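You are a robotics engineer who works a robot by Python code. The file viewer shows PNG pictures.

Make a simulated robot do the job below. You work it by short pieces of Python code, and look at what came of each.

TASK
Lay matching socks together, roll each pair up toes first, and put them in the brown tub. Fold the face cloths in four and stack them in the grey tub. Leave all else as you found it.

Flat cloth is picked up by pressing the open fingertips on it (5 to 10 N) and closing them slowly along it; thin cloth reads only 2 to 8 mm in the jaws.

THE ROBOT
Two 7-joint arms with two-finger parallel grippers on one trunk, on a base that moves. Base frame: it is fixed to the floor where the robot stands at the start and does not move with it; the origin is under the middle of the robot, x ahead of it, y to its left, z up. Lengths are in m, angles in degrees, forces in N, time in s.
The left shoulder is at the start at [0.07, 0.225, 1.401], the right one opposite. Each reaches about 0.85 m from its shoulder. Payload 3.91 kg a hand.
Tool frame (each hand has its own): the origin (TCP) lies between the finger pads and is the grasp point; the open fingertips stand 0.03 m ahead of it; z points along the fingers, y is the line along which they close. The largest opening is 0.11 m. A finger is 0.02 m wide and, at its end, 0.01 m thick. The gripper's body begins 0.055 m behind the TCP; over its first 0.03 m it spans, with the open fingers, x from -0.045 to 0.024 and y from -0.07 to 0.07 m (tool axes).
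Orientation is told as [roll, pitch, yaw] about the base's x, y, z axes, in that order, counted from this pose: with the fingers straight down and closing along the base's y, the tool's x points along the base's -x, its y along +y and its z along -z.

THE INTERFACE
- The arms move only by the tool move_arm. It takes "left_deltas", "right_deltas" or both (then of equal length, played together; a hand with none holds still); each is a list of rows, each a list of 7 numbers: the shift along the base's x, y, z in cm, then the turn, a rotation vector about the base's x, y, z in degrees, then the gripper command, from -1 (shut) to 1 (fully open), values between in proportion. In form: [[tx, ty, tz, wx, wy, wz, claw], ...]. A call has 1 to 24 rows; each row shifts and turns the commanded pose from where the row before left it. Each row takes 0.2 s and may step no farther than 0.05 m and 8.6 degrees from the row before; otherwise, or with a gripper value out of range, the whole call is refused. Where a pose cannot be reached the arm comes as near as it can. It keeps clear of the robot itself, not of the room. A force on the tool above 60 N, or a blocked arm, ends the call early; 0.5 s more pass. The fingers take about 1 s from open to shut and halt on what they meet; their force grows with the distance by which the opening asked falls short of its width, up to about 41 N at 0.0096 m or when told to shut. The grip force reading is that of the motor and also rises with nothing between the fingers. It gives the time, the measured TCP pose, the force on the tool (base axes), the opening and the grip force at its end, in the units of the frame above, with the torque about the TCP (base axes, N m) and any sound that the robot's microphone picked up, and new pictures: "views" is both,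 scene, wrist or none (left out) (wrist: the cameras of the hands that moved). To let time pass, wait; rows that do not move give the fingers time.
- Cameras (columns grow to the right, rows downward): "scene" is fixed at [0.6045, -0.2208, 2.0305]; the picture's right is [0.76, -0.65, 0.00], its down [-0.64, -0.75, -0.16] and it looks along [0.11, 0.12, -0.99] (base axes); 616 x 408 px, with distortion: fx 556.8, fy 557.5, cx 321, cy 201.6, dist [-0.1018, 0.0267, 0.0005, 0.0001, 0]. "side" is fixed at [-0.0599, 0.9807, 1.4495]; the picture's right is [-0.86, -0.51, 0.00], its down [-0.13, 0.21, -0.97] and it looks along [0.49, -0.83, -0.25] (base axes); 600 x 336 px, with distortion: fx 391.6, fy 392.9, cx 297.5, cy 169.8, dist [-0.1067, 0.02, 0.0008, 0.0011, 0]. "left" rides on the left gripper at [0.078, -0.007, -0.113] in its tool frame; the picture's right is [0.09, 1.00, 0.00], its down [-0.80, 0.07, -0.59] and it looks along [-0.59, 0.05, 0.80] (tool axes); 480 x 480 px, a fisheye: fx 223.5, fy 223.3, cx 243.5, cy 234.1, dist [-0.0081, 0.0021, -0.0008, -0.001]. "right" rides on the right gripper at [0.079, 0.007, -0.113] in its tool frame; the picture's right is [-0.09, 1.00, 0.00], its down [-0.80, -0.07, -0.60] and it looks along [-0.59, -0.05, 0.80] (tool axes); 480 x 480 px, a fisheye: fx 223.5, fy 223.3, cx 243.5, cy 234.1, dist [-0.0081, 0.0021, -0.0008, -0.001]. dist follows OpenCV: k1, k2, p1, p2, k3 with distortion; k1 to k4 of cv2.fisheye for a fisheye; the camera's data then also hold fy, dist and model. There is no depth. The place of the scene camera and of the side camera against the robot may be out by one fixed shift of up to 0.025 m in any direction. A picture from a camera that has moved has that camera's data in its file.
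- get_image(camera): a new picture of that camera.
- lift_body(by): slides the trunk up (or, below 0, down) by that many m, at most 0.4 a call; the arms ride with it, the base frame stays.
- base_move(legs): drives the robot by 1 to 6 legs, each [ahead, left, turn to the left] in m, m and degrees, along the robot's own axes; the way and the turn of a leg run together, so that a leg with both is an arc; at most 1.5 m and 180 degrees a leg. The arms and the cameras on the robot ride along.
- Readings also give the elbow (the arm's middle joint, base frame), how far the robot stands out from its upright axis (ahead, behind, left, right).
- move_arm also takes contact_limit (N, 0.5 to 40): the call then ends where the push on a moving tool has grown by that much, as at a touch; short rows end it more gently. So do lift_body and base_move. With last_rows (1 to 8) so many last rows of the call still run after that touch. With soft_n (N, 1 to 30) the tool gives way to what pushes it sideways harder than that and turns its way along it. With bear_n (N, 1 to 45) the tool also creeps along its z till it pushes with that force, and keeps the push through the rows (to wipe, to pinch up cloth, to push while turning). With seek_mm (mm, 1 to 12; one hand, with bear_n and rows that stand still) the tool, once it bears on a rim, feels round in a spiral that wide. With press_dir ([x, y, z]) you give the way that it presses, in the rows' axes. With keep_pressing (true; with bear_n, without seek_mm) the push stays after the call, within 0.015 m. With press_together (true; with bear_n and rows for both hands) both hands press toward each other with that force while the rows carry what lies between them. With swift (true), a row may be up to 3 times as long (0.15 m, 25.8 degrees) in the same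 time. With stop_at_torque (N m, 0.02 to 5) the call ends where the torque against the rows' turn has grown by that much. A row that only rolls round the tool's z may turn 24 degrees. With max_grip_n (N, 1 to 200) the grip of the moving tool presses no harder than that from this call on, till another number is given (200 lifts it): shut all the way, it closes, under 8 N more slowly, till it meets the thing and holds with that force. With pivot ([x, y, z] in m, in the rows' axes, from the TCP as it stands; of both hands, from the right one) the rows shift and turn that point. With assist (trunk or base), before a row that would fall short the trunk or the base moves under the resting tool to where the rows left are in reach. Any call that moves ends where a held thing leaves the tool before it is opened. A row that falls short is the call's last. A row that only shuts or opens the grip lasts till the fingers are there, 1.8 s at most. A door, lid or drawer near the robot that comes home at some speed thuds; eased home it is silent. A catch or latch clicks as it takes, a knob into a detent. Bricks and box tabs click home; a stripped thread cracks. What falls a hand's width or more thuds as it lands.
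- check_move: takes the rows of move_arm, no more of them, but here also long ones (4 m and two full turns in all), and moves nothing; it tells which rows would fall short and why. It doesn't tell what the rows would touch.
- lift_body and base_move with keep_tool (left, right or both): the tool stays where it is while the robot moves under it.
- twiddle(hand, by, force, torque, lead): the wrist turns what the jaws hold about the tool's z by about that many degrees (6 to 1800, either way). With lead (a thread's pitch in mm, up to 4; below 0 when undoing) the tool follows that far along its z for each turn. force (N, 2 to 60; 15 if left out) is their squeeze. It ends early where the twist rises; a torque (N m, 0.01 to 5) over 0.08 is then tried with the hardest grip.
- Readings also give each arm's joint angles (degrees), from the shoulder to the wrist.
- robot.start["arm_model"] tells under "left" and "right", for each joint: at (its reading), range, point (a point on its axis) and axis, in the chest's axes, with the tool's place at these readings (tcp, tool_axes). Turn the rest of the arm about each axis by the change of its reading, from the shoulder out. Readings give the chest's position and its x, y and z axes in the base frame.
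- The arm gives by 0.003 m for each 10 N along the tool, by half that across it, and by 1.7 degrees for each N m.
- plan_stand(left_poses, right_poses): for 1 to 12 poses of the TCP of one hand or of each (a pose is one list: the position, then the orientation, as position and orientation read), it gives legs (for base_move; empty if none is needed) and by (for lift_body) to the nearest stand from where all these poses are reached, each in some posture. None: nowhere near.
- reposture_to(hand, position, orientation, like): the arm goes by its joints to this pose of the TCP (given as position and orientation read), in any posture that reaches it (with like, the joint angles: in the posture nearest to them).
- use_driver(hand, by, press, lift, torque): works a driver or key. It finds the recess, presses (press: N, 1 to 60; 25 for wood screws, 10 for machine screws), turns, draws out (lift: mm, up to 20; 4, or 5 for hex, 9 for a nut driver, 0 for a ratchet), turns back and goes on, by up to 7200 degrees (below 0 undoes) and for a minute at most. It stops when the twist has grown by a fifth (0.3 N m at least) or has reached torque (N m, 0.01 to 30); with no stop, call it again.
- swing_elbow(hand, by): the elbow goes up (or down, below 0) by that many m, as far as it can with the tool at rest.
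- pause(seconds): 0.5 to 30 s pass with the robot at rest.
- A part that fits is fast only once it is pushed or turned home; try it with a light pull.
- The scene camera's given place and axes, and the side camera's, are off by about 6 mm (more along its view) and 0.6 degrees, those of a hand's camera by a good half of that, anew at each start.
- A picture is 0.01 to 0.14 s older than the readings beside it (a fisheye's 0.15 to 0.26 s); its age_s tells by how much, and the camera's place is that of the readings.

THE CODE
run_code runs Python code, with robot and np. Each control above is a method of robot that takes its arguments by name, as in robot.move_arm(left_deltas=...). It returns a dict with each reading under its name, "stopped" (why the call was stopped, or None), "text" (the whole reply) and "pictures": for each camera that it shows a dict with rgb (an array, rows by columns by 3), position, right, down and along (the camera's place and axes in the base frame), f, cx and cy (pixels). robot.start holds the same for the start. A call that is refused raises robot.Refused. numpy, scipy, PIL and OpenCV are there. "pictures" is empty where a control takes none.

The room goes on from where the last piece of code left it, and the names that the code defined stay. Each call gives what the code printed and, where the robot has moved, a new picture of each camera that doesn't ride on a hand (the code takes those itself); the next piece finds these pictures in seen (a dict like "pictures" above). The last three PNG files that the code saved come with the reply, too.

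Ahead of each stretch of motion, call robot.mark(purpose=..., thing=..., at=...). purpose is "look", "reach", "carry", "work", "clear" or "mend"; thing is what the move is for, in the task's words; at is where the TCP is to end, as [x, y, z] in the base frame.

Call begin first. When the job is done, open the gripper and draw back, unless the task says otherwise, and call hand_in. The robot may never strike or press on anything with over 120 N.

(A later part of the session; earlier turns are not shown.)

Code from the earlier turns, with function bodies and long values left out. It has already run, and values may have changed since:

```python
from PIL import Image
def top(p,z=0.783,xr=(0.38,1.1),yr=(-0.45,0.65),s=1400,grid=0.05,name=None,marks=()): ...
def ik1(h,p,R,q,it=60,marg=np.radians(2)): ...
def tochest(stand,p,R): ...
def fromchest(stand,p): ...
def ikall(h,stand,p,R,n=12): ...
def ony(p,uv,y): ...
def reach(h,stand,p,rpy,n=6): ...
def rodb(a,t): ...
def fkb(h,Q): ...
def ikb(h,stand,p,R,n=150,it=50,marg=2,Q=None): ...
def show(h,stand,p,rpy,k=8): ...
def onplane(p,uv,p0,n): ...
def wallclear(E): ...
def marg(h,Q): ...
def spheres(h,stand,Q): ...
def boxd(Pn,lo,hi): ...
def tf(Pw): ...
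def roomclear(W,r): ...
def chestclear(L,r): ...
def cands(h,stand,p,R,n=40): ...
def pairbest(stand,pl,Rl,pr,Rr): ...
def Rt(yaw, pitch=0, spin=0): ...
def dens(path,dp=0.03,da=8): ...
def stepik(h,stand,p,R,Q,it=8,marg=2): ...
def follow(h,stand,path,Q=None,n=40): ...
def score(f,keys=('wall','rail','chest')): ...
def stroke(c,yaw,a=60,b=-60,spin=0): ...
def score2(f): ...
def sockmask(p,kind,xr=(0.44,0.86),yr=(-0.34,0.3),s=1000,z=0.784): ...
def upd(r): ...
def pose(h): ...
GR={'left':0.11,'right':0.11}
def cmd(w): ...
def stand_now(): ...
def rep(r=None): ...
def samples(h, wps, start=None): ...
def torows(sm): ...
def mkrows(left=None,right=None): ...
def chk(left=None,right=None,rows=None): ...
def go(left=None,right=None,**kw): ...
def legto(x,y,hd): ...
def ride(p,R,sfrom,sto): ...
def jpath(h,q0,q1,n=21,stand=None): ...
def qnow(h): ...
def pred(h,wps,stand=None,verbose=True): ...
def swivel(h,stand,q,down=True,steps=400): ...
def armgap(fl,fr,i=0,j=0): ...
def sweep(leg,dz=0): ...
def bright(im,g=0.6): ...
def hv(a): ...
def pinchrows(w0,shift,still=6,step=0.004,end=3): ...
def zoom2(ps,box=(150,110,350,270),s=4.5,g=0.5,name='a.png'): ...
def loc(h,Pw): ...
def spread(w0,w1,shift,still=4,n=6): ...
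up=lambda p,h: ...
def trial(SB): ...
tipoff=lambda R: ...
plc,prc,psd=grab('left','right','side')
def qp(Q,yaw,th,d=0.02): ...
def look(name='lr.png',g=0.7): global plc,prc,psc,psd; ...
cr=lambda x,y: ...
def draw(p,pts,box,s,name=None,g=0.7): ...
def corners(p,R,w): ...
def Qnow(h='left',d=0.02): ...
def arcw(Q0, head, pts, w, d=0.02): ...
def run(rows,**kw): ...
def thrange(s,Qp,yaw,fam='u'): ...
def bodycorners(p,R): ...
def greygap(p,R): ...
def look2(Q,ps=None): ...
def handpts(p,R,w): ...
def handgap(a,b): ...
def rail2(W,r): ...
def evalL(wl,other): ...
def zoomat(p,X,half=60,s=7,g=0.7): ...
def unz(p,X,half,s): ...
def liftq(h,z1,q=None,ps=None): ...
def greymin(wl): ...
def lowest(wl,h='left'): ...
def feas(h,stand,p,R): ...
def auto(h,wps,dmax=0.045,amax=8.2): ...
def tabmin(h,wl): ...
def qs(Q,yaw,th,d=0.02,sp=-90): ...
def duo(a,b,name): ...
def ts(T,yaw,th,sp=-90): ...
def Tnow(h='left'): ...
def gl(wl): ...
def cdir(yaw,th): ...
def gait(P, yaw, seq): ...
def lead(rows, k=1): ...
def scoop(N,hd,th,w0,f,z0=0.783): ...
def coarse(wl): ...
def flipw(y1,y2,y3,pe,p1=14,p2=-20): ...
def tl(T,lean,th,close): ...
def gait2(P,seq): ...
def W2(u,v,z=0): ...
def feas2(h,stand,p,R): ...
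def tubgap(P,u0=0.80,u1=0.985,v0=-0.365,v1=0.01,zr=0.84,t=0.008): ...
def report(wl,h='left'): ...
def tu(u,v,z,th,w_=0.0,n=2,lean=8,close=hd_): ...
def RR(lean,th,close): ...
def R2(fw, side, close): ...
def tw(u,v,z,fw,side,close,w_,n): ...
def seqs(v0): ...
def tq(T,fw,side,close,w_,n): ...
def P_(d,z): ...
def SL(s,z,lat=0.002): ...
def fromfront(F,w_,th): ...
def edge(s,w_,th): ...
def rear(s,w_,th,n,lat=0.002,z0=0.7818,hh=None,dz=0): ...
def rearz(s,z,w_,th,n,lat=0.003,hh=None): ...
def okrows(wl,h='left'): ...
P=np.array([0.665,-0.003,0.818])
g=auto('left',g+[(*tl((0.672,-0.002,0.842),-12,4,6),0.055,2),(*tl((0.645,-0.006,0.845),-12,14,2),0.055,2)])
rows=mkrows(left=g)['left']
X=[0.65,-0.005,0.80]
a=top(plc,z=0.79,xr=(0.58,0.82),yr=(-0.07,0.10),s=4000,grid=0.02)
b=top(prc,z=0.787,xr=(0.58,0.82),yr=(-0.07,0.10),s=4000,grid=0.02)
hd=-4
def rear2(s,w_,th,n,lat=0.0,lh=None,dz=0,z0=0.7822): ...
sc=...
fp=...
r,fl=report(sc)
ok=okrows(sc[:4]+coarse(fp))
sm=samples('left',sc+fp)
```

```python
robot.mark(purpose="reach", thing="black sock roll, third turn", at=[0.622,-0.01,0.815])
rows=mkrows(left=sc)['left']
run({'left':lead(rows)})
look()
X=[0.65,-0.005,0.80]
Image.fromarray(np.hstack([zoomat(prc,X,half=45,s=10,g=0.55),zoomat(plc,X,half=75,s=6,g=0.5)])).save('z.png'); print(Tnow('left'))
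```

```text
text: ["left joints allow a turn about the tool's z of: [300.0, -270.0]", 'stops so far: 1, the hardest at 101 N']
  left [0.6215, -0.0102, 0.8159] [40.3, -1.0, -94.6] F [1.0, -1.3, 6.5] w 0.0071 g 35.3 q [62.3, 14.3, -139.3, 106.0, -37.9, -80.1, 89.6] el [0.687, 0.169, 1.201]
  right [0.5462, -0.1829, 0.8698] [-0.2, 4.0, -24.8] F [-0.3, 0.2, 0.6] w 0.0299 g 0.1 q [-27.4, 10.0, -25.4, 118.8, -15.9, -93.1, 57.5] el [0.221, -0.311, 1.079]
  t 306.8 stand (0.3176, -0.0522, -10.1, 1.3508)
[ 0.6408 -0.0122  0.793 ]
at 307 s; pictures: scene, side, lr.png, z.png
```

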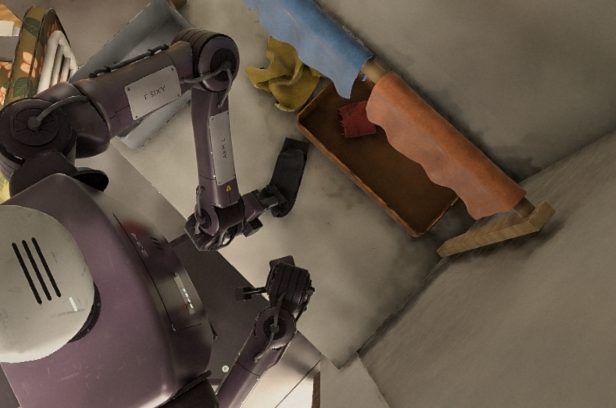

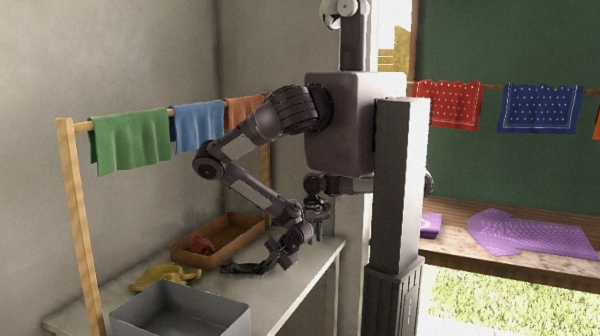

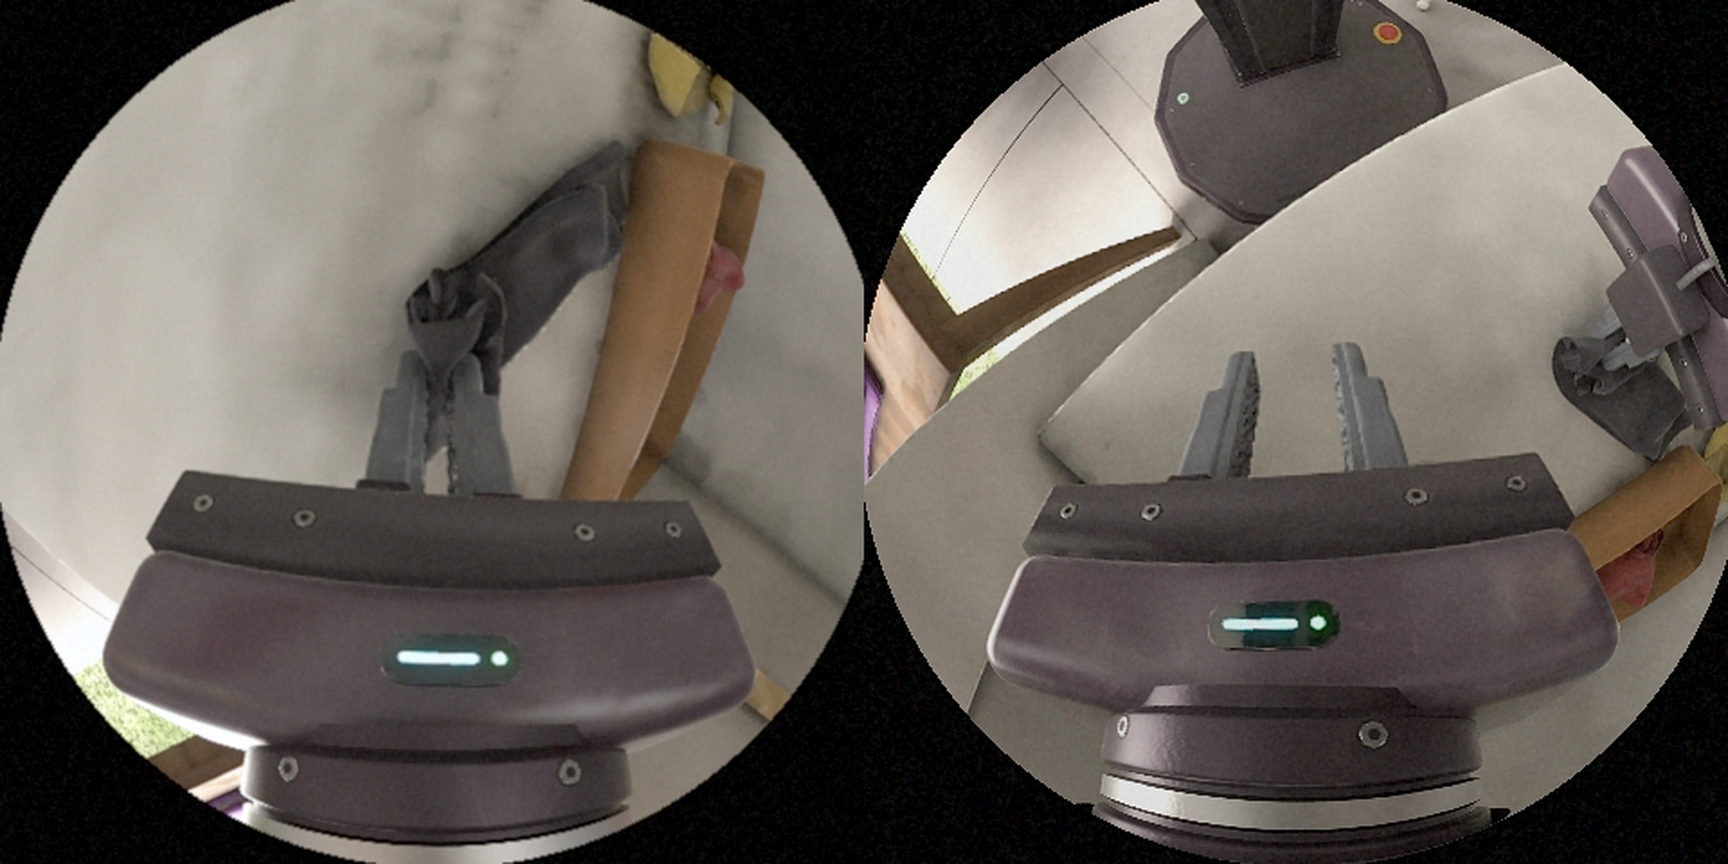

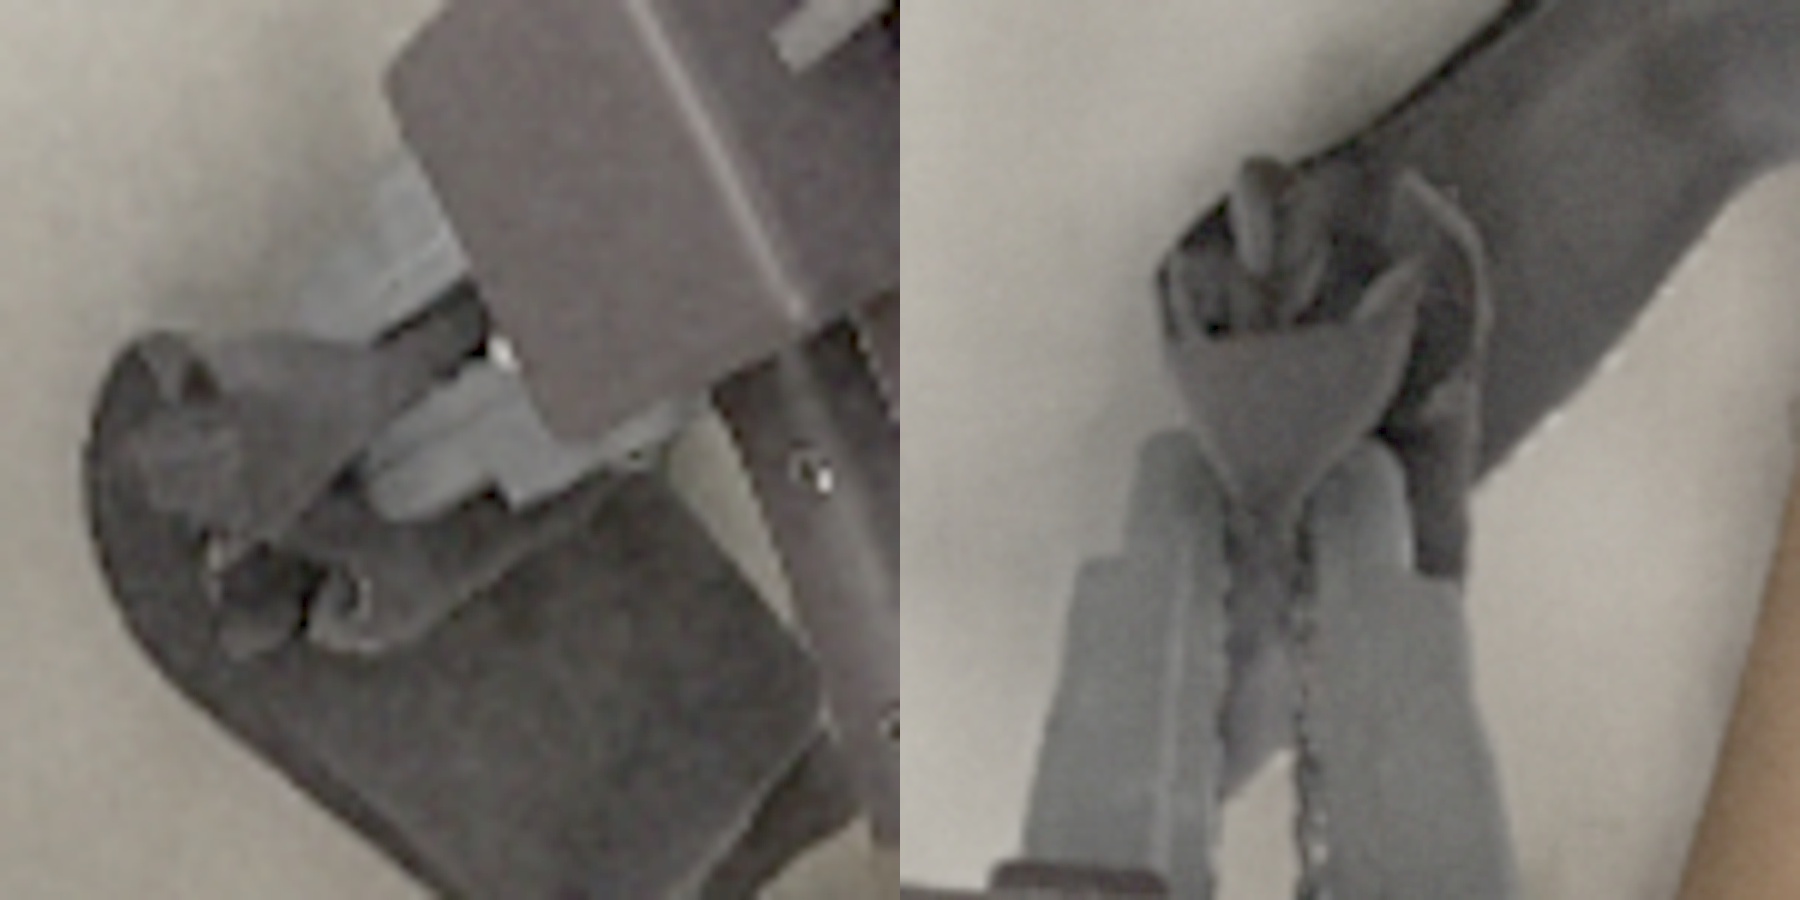

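```python
w1=auto('left',[(*tl((0.615,-0.015,0.802),-14,26,-2),0,2),(*tl((0.575,-0.020,0.808),-22,10,2),0,3),(*tl((0.580,-0.019,0.832),-22,-2,8),0,2),(*tl((0.606,-0.010,0.848),-10,-14,17),0,3)])
w2=[(*tl((0.648,0.012,0.838),12,-28,26),0,3),(*tl((0.670,0.025,0.814),26,-38,30),0,3)]
r,fl=report(w1+w2); assert 'every row' in r['text']
robot.mark(purpose="work", thing="black socks, third turn", at=[0.687,0.033,0.838])
go(left=w1)
look()
X=[0.62,0.0,0.81]
Image.fromarray(np.hstack([zoomat(prc,X,half=64,s=7,g=0.55),zoomat(psd,X,half=32,s=14,g=0.45)])).save('z.png'); print(Tnow('left'))
a=top(plc,z=0.785,xr=(0.55,0.78),yr=(-0.07,0.10),s=4000,grid=0.02); b=top(prc,z=0.785,xr=(0.55,0.78),yr=(-0.07,0.10),s=4000,grid=0.02)
Image.fromarray(np.hstack([bright(a,0.55),bright(b,0.55)])).save('t.png')
```

```text
pred left err 0.0000 [  64.   35. -108.   75.  -62.   25.   79.] el [0.68 0.27 1.23] {'wall': 0.298, 'rail': 0.002, 'postL': 0.194, 'back': 0.204, 'grey': 0.165, 'brown': 0.005, 'chest': 0.099}
 grey 0.164 tub 0.01 rail 0.014 hand 0.034 low 0.785 rows 16
check: every row is in reach
  text: ["left joints allow a turn about the tool's z of: [290.0, -70.0]", 'stops so far: 1, the hardest at 101 N']
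  left [0.6132, -0.0106, 0.8752] [-12.8, 6.3, -73.6] F [-1.0, -1.1, 0.4] w 0.0061 g 30.3 q [68.4, 30.0, -109.7, 105.5, -68.7, -12.4, 101.6] el [0.694, 0.241, 1.246]
  right [0.5462, -0.1826, 0.8699] [-0.2, 4.0, -24.8] F [-0.6, 0.1, 0.3] w 0.0299 g 0.1 q [-27.4, 10.1, -25.4, 118.8, -15.9, -93.0, 57.6] el [0.22, -0.312, 1.08]
  t 310.5 stand (0.3176, -0.0522, -10.1, 1.3511)
[ 0.6059 -0.0094  0.8461]
at 310 s; pictures: scene, side, lr.png, z.png, t.png
```

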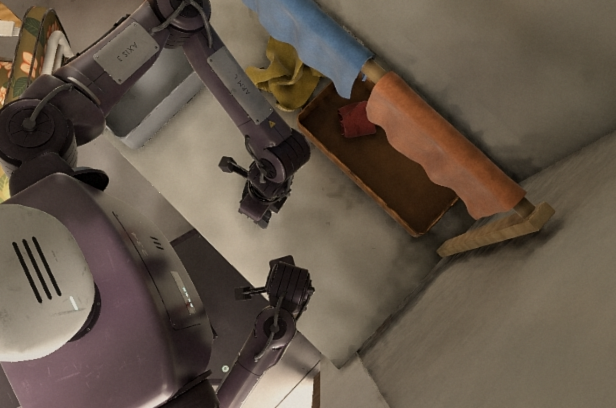

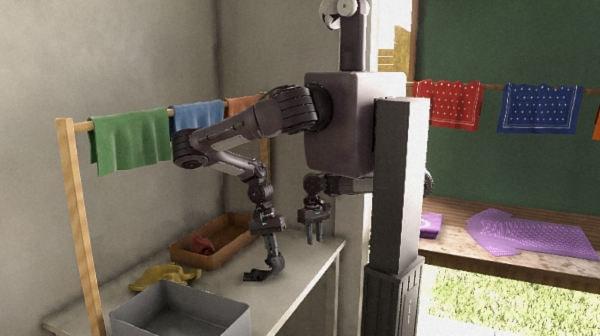

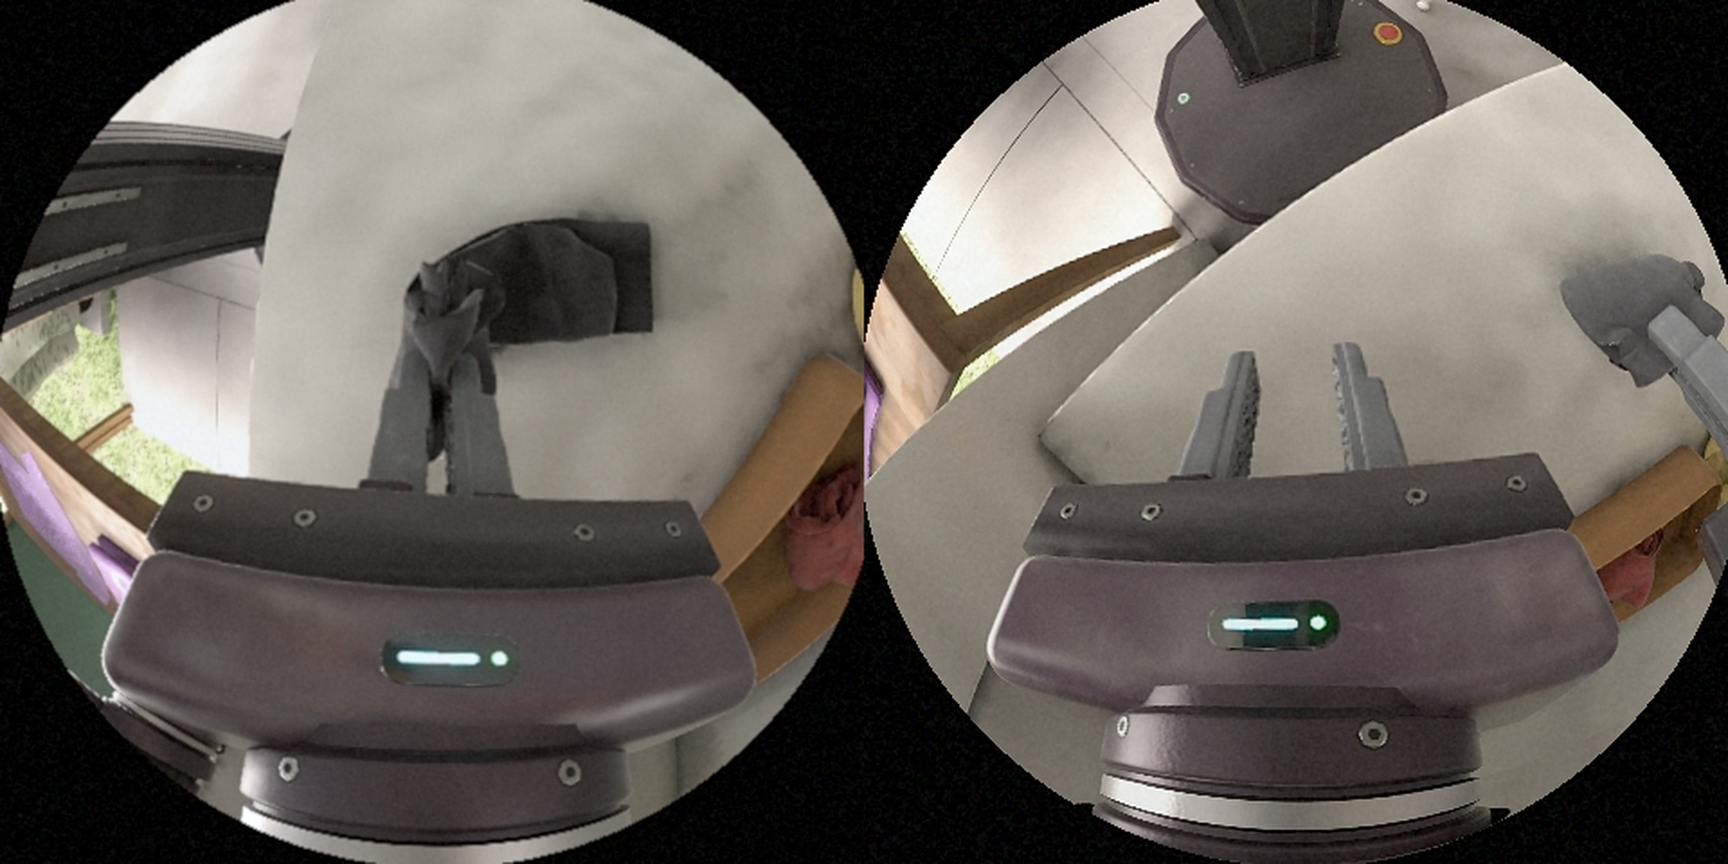

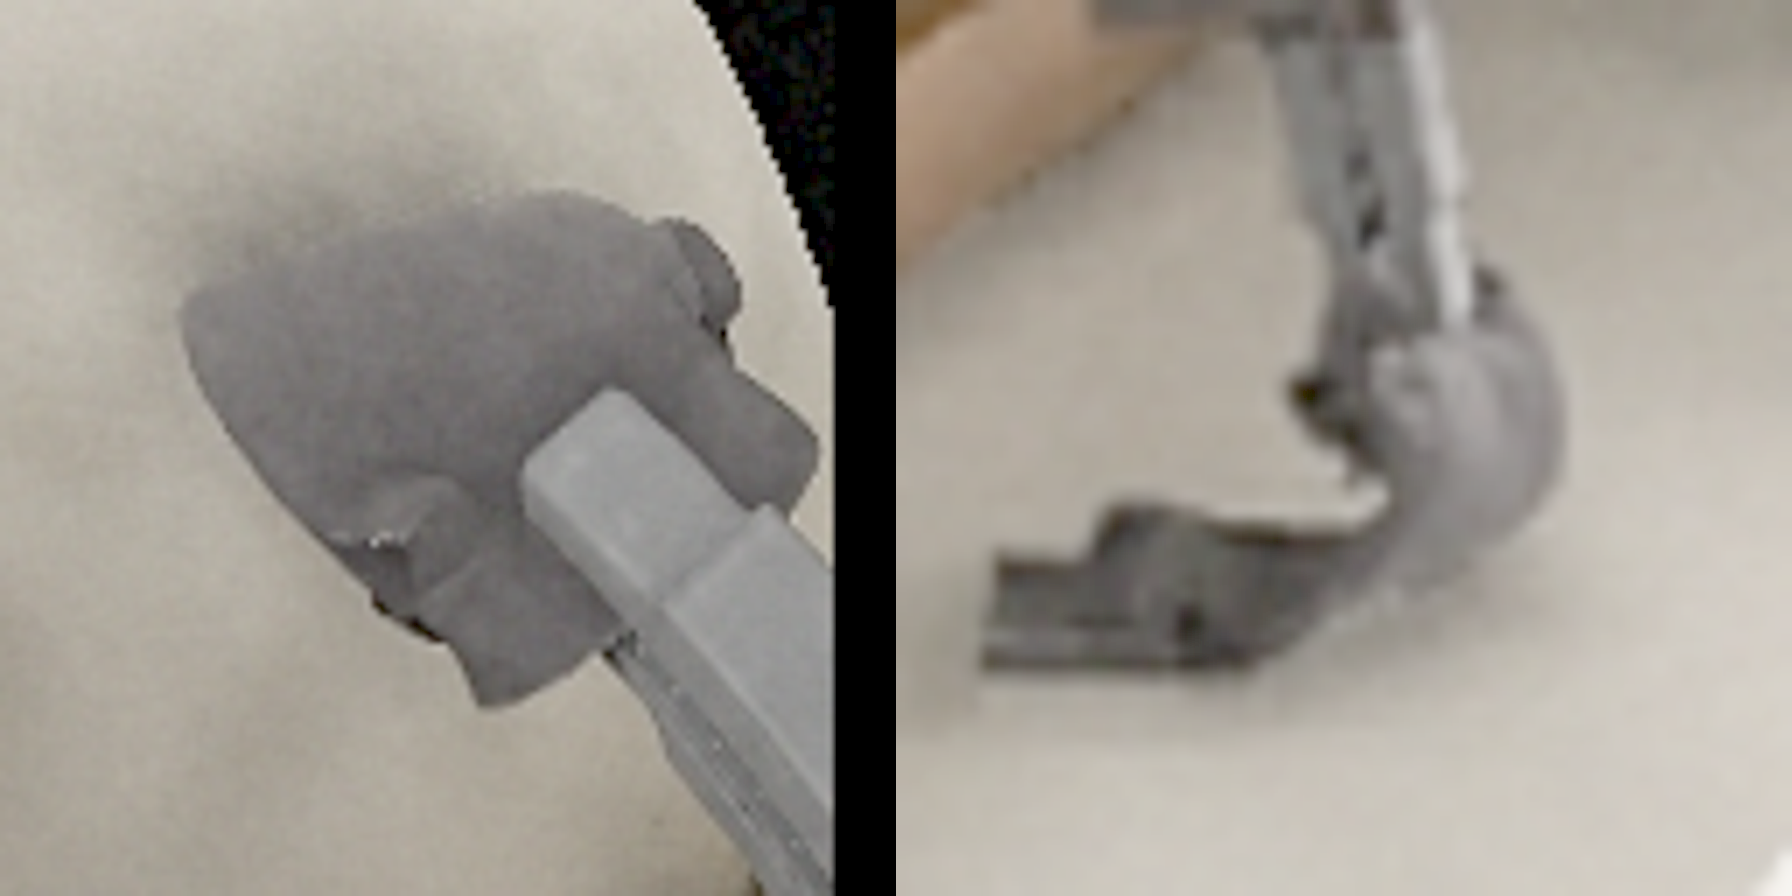

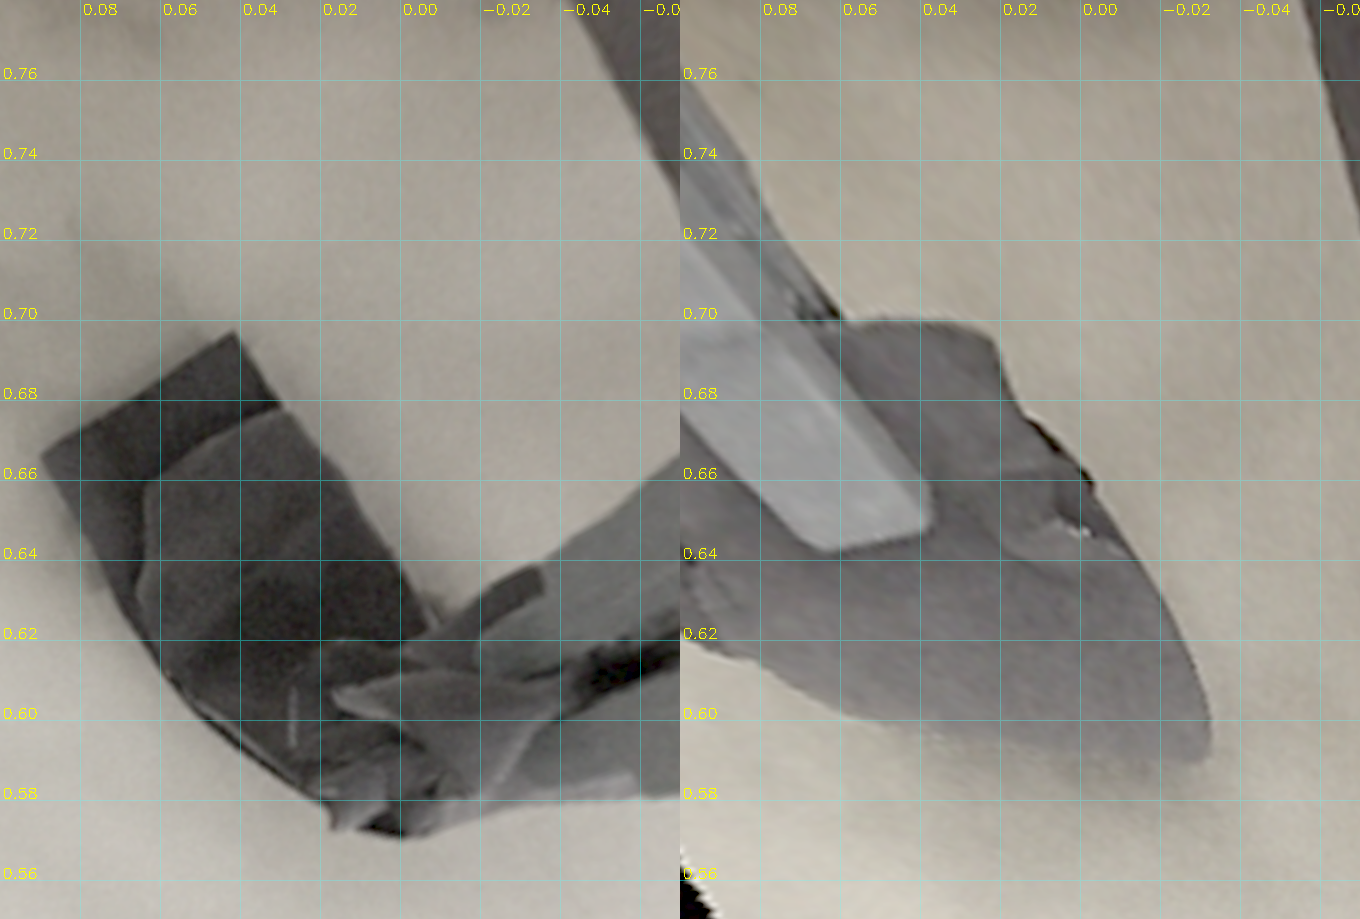

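```python
carry=[(*tl((0.635,0.0,0.905),60,-12,35),0,3),(*tl((0.70,-0.03,0.955),125,-25,65),0,3),(*tl((0.80,-0.07,0.965),145,-36,85),0,3),(*tl((0.895,-0.105,0.94),145,-39,88),0,3)]
land=[(*tl((0.922,-0.15,0.885),140,-33,90),0,3),(*tl((0.925,-0.165,0.85),135,-28,92),0,2)]
fl2=[(*tl((0.91,-0.14,0.84),120,-32,104),0,2),(*tl((0.90,-0.105,0.818),110,-38,112),0,3)]
wl=auto('left',carry+land+fl2)
f=pred('left',wl); sm=samples('left',wl)
for i,s in enumerate(sm):
    print(i,(s[0]+0.03*s[1][:,2]).round(3),np.degrees(f['Q'][i][0]).round(),'rail %.3f tub %.3f'%(rail2(f['W'][i],f['r']),tubgap(handpts(*s))),f['W'][i,0,2].round(2))
print(okrows(coarse(wl)))
```

```text
pred left err 0.0000 [ 51.  29. -84.  64. -30.  -0. 143.] el [0.66 0.25 1.18] {'wall': 0.142, 'rail': -0.022, 'postL': 0.134, 'back': 0.144, 'grey': 0.238, 'brown': -0.01, 'chest': 0.121}
0 [ 0.606 -0.009  0.846] [  68.   29. -110.  104.  -69.  -12.  102.] rail 0.024 tub 0.124 [0.69 0.24 1.25]
1 [ 0.615 -0.006  0.866] [  69.   35. -108.  110.  -67.  -14.  105.] rail 0.028 tub 0.131 [0.69 0.27 1.26]
2 [ 0.625 -0.003  0.885] [  70.   42. -106.  116.  -64.  -15.  109.] rail 0.036 tub 0.143 [0.68 0.3  1.27]
3 [0.635 0.    0.905] [  71.   48. -104.  121.  -62.  -17.  112.] rail 0.046 tub 0.158 [0.66 0.33 1.28]
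4 [ 0.648 -0.006  0.915] [  71.   50. -103.  123.  -59.  -20.  116.] rail 0.052 tub 0.159 [0.66 0.34 1.28]
5 [ 0.661 -0.013  0.925] [  71.   52. -102.  125.  -57.  -23.  120.] rail 0.057 tub 0.154 [0.65 0.35 1.28]
6 [ 0.674 -0.019  0.935] [  70.   54. -101.  126.  -54.  -26.  124.] rail 0.062 tub 0.150 [0.64 0.35 1.28]
7 [ 0.687 -0.025  0.945] [  70.   55. -100.  128.  -52.  -30.  129.] rail 0.065 tub 0.149 [0.64 0.36 1.28]
8 [ 0.7   -0.03   0.955] [ 69.  55. -99. 129. -50. -34. 133.] rail 0.068 tub 0.149 [0.64 0.36 1.28]
9 [ 0.733 -0.044  0.958] [ 69.  54. -98. 127. -48. -35. 135.] rail 0.065 tub 0.135 [0.64 0.36 1.28]
10 [ 0.767 -0.057  0.962] [ 69.  53. -98. 126. -46. -37. 136.] rail 0.062 tub 0.124 [0.64 0.35 1.28]
11 [ 0.8   -0.07   0.965] [ 68.  52. -97. 124. -45. -39. 138.] rail 0.059 tub 0.118 [0.65 0.35 1.28]
12 [ 0.832 -0.082  0.957] [ 68.  50. -97. 122. -43. -40. 139.] rail 0.055 tub 0.108 [0.65 0.34 1.27]
13 [ 0.863 -0.093  0.948] [ 68.  49. -96. 120. -42. -42. 141.] rail 0.049 tub 0.105 [0.66 0.33 1.27]
14 [ 0.895 -0.105  0.94 ] [ 67.  47. -96. 117. -40. -44. 142.] rail 0.043 tub 0.111 [0.66 0.33 1.27]
15 [ 0.904 -0.12   0.922] [ 67.  46. -96. 114. -39. -43. 141.] rail 0.032 tub 0.102 [0.66 0.32 1.26]
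16 [ 0.913 -0.135  0.903] [ 67.  44. -96. 111. -37. -41. 139.] rail 0.021 tub 0.096 [0.67 0.31 1.26]
17 [ 0.922 -0.15   0.885] [ 67.  43. -96. 107. -36. -40. 138.] rail 0.011 tub 0.079 [0.67 0.31 1.26]
18 [ 0.924 -0.157  0.867] [ 67.  41. -95. 104. -34. -38. 137.] rail 0.003 tub 0.070 [0.67 0.3  1.26]
19 [ 0.925 -0.165  0.85 ] [ 67.  39. -95. 100. -33. -37. 136.] rail -0.003 tub 0.065 [0.68 0.29 1.25]
20 [ 0.917 -0.152  0.845] [ 67.  37. -95.  96. -31. -35. 135.] rail -0.006 tub 0.062 [0.68 0.28 1.25]
21 [ 0.91 -0.14  0.84] [ 66.  33. -95.  89. -33. -32. 135.] rail -0.010 tub 0.048 [0.69 0.26 1.24]
22 [ 0.907 -0.128  0.833] [ 65.  28. -94.  82. -34. -29. 136.] rail -0.008 tub 0.039 [0.69 0.23 1.24]
23 [ 0.903 -0.117  0.825] [ 64.  23. -94.  74. -35. -25. 135.] rail -0.007 tub 0.030 [0.7  0.21 1.23]
24 [ 0.9   -0.105  0.818] [ 64.  19. -94.  67. -37. -22. 135.] rail -0.004 tub 0.024 [0.7  0.19 1.22]
(True, 'every row is in reach')
at 310 s; pictures: scene, side
```

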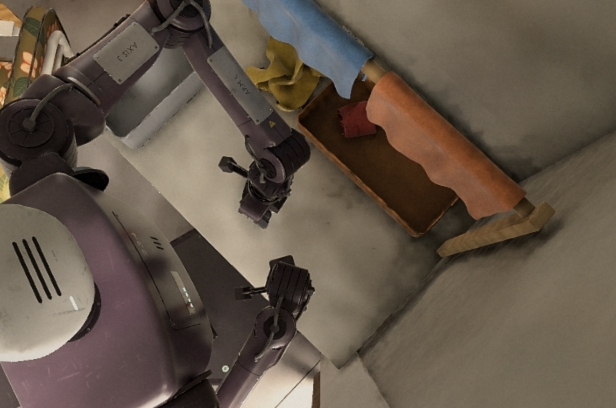

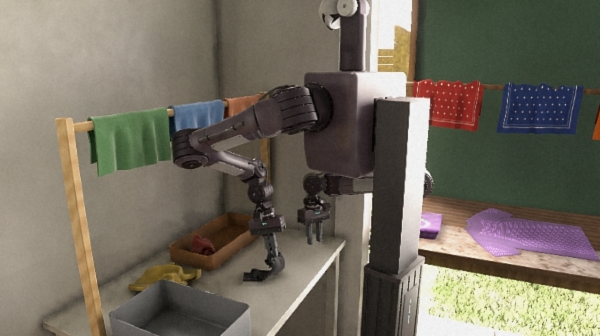

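```python
def prof(wl,h='left',every=2):
    f=pred(h,wl); sm=samples(h,wl); n=len(f['Q']); k=(n-1)/(len(sm)-1)
    for i in list(range(0,len(sm)-1,every))+[len(sm)-1]:
        j=int(round(i*k)); s=sm[i]
        Tn=tf(f['W'][j]); d=(boxd(Tn,[0.803,-0.45,1.2],[0.855,0.46,1.36])-f['r']); a=int(np.argmin(d.reshape(-1)))
        print(i,(s[0]+0.03*s[1][:,2]).round(3),np.degrees(f['Q'][j][0]).round(),'rail %.3f (%d) tub %.3f'%(d.min(),a,tubgap(handpts(*s))),f['W'][j,0,2].round(2))
    return f
f=prof(wl); print(f['r'],len(f['Q']))
```

```text
pred left err 0.0000 [ 51.  29. -84.  64. -30.  -0. 143.] el [0.66 0.25 1.18] {'wall': 0.142, 'rail': -0.022, 'postL': 0.134, 'back': 0.144, 'grey': 0.238, 'brown': -0.01, 'chest': 0.121}
0 [ 0.606 -0.009  0.846] [  68.   29. -110.  104.  -69.  -12.  102.] rail 0.024 (2) tub 0.124 [0.69 0.24 1.25]
2 [ 0.625 -0.003  0.885] [  71.   48. -104.  121.  -62.  -17.  112.] rail 0.046 (2) tub 0.143 [0.66 0.33 1.28]
4 [ 0.648 -0.006  0.915] [  71.   52. -102.  125.  -57.  -23.  120.] rail 0.057 (2) tub 0.159 [0.65 0.35 1.28]
6 [ 0.674 -0.019  0.935] [ 69.  55. -99. 129. -50. -34. 133.] rail 0.068 (2) tub 0.150 [0.64 0.36 1.28]
8 [ 0.7   -0.03   0.955] [ 68.  52. -97. 124. -45. -39. 138.] rail 0.059 (2) tub 0.149 [0.65 0.35 1.28]
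10 [ 0.767 -0.057  0.962] [ 68.  49. -96. 120. -42. -42. 141.] rail 0.049 (6) tub 0.124 [0.66 0.33 1.27]
12 [ 0.832 -0.082  0.957] [ 67.  44. -96. 111. -37. -41. 139.] rail 0.021 (6) tub 0.108 [0.67 0.31 1.26]
14 [ 0.895 -0.105  0.94 ] [ 67.  39. -95. 100. -33. -37. 136.] rail -0.003 (6) tub 0.111 [0.68 0.29 1.25]
16 [ 0.913 -0.135  0.903] [ 66.  33. -95.  89. -33. -32. 135.] rail -0.010 (5) tub 0.096 [0.69 0.26 1.24]
18 [ 0.924 -0.157  0.867] [ 64.  19. -94.  67. -37. -22. 135.] rail -0.004 (4) tub 0.070 [0.7  0.19 1.22]
20 [ 0.917 -0.152  0.845] [ 60.  19. -90.  62. -37. -15. 138.] rail 0.008 (4) tub 0.062 [0.69 0.19 1.21]
22 [ 0.907 -0.128  0.833] [ 57.  23. -88.  64. -35. -12. 141.] rail 0.018 (4) tub 0.039 [0.68 0.21 1.2 ]
24 [ 0.9   -0.105  0.818] [ 51.  29. -84.  64. -30.  -0. 143.] rail 0.043 (4) tub 0.024 [0.66 0.25 1.18]
[0.062 0.062 0.062 0.05  0.05  0.05  0.05  0.048 0.04  0.04  0.04  0.025 0.025] 33
at 310 s; pictures: none, as the robot has not moved
```

```python
carry=[(*tl((0.635,0.0,0.905),60,-12,35),0,3),(*tl((0.70,-0.03,0.95),125,-26,65),0,3),(*tl((0.80,-0.07,0.955),145,-40,84),0,3),(*tl((0.895,-0.105,0.93),146,-45,86),0,3)]
land=[(*tl((0.918,-0.15,0.88),142,-39,90),0,3),(*tl((0.92,-0.165,0.85),138,-34,92),0,2)]
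fl2=[(*tl((0.91,-0.14,0.84),122,-34,104),0,2),(*tl((0.90,-0.105,0.818),110,-38,112),0,3)]
wl=auto('left',carry+land+fl2)
f=prof(wl); print(min(rail2(W_,f['r']) for W_ in f['W'])); print(okrows(coarse(wl)))
print(min(handgap((*pose('right'),GR['right']),s) for s in samples('left',wl)))
```

```text
pred left err 0.0000 [ 51.  29. -83.  64. -31.  -1. 142.] el [0.66 0.25 1.18] {'wall': 0.15, 'rail': 0.005, 'postL': 0.134, 'back': 0.144, 'grey': 0.237, 'brown': -0.01, 'chest': 0.127}
0 [ 0.606 -0.009  0.846] [  68.   29. -110.  104.  -69.  -12.  102.] rail 0.024 (2) tub 0.124 [0.69 0.24 1.25]
2 [ 0.625 -0.003  0.885] [  70.   42. -106.  116.  -64.  -15.  109.] rail 0.036 (2) tub 0.143 [0.68 0.3  1.27]
4 [ 0.648 -0.006  0.914] [  70.   52. -102.  125.  -56.  -23.  119.] rail 0.059 (2) tub 0.159 [0.65 0.35 1.28]
6 [ 0.674 -0.019  0.932] [  69.   56. -100.  128.  -50.  -30.  127.] rail 0.068 (2) tub 0.149 [0.64 0.36 1.28]
8 [ 0.7  -0.03  0.95] [ 67.  55. -99. 126. -40. -38. 131.] rail 0.069 (2) tub 0.145 [0.64 0.36 1.27]
10 [ 0.767 -0.057  0.953] [ 65.  52. -99. 122. -34. -43. 131.] rail 0.064 (6) tub 0.115 [0.64 0.35 1.27]
12 [ 0.832 -0.082  0.947] [ 64.  48. -98. 115. -25. -45. 129.] rail 0.052 (6) tub 0.097 [0.65 0.33 1.25]
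14 [ 0.895 -0.105  0.93 ] [ 64.  45. -99. 108. -21. -42. 127.] rail 0.038 (5) tub 0.103 [0.66 0.32 1.25]
16 [ 0.91  -0.135  0.897] [ 64.  39. -99.  97. -17. -38. 124.] rail 0.022 (5) tub 0.090 [0.67 0.29 1.24]
18 [ 0.919 -0.157  0.865] [ 62.  30. -96.  85. -22. -33. 129.] rail 0.017 (4) tub 0.071 [0.68 0.25 1.22]
20 [ 0.917 -0.157  0.847] [ 60.  19. -93.  67. -29. -24. 132.] rail 0.021 (4) tub 0.057 [0.69 0.19 1.2 ]
22 [ 0.91 -0.14  0.84] [ 57.  23. -89.  67. -31. -17. 137.] rail 0.023 (4) tub 0.044 [0.68 0.21 1.2 ]
24 [ 0.903 -0.117  0.825] [ 52.  27. -84.  65. -31.  -5. 141.] rail 0.038 (4) tub 0.029 [0.66 0.24 1.19]
25 [ 0.9   -0.105  0.818] [ 51.  29. -83.  64. -31.  -1. 142.] rail 0.044 (4) tub 0.024 [0.66 0.25 1.18]
0.01721086983264271
(True, 'every row is in reach')
0.03776057831552208
at 310 s; pictures: scene, side
```

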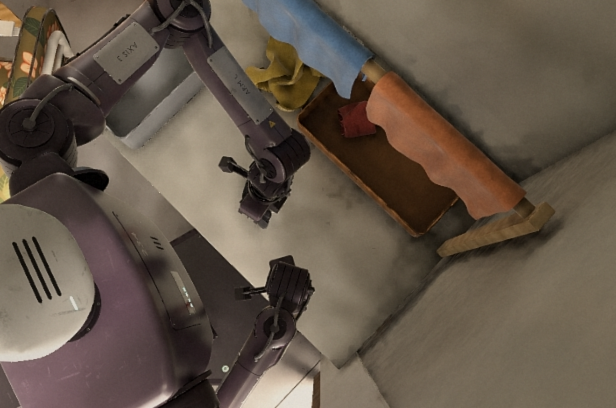

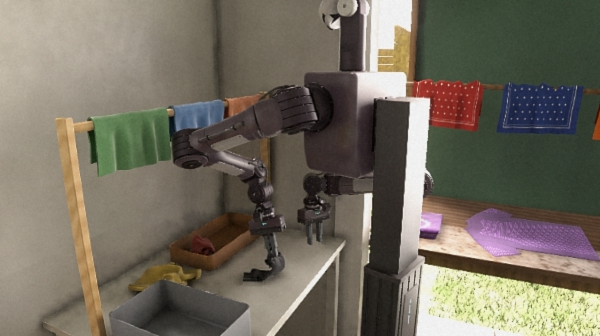

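```python
carry=[(*tl((0.635,0.0,0.91),60,-12,35),0,3),(*tl((0.70,-0.03,0.965),125,-28,65),0,3),(*tl((0.80,-0.07,0.985),145,-43,84),0,3),(*tl((0.905,-0.11,0.975),146,-50,86),0,3)]
land=[(*tl((0.912,-0.125,0.925),145,-45,88),0,2),(*tl((0.918,-0.15,0.88),142,-39,90),0,3),(*tl((0.92,-0.165,0.85),138,-34,92),0,2)]
wl=auto('left',carry+land+fl2)
f=prof(wl,every=3); print(min(rail2(W_,f['r']) for W_ in f['W'])); print(okrows(coarse(wl)))
```

```text
pred left err 0.0000 [ 51.  29. -83.  63. -31.  -1. 142.] el [0.66 0.25 1.18] {'wall': 0.15, 'rail': 0.001, 'postL': 0.132, 'back': 0.144, 'grey': 0.237, 'brown': -0.01, 'chest': 0.124}
0 [ 0.606 -0.009  0.846] [  68.   29. -110.  104.  -69.  -12.  102.] rail 0.024 (2) tub 0.124 [0.69 0.24 1.25]
3 [0.635 0.    0.91 ] [  71.   51. -103.  124.  -59.  -20.  116.] rail 0.054 (2) tub 0.163 [0.65 0.34 1.28]
6 [ 0.674 -0.019  0.943] [  70.   58. -100.  130.  -49.  -30.  126.] rail 0.073 (2) tub 0.156 [0.63 0.37 1.29]
9 [ 0.733 -0.044  0.971] [ 67.  56. -98. 127. -37. -41. 131.] rail 0.072 (2) tub 0.146 [0.63 0.36 1.28]
12 [ 0.835 -0.083  0.982] [ 65.  51. -97. 119. -24. -47. 129.] rail 0.052 (6) tub 0.132 [0.65 0.34 1.26]
15 [ 0.909 -0.118  0.95 ] [ 66.  46. -97. 109. -18. -42. 125.] rail 0.025 (6) tub 0.126 [0.66 0.32 1.26]
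18 [ 0.916 -0.142  0.895] [ 63.  35. -97.  91. -18. -36. 126.] rail 0.017 (5) tub 0.090 [0.68 0.27 1.23]
21 [ 0.92  -0.165  0.85 ] [ 60.  22. -94.  73. -27. -27. 131.] rail 0.019 (4) tub 0.063 [0.69 0.21 1.21]
24 [ 0.91 -0.14  0.84] [ 57.  23. -89.  67. -31. -17. 137.] rail 0.024 (4) tub 0.044 [0.68 0.21 1.2 ]
27 [ 0.9   -0.105  0.818] [ 51.  29. -83.  63. -31.  -1. 142.] rail 0.045 (4) tub 0.024 [0.66 0.25 1.18]
0.013119653741893555
(True, 'every row is in reach')
at 310 s; pictures: scene, side
```

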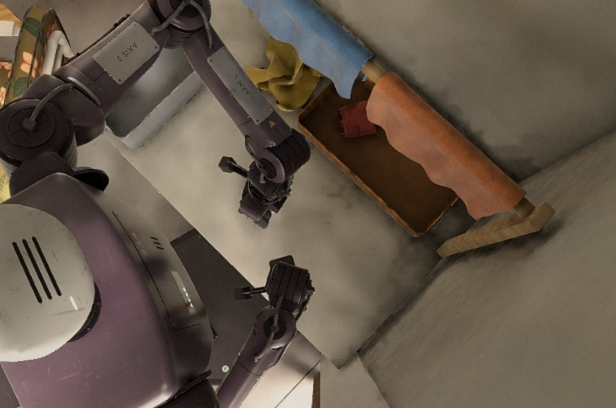

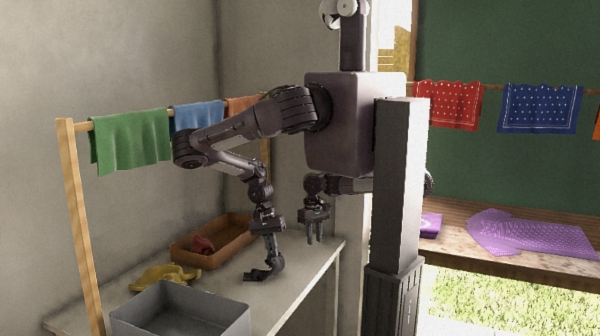

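```python
robot.mark(purpose="carry", thing="black sock roll to the brown tub", at=[0.885,-0.09,0.84])
wl=auto('left',carry+land[:1]); assert okrows(wl)[0]
go(left=wl)
look()
X=[0.90,-0.12,0.86]
Image.fromarray(np.hstack([zoomat(prc,X,half=45,s=10,g=0.55),zoomat(psd,X,half=45,s=10,g=0.5)])).save('z.png'); print(Tnow('left'))
```

```text
text: ["left joints allow a turn about the tool's z of: [340.0, -150.0]", 'stops so far: 1, the hardest at 101 N']
  left [0.8944, -0.1134, 0.9468] [-29.0, -36.4, 7.7] F [-1.1, -1.7, 3.7] w 0.0054 g 27.5 q [63.2, 36.0, -97.0, 92.9, -17.1, -35.8, 125.9] el [0.677, 0.271, 1.235]
  right [0.5464, -0.1825, 0.8699] [-0.2, 4.0, -24.8] F [-1.2, 0.5, 0.0] w 0.0299 g 0.1 q [-27.5, 10.1, -25.5, 118.8, -15.9, -93.0, 57.7] el [0.22, -0.312, 1.08]
  t 314.8 stand (0.3175, -0.0523, -10.1, 1.3514)
[ 0.9118 -0.1257  0.9257]
at 315 s; pictures: scene, side, lr.png, z.png
```

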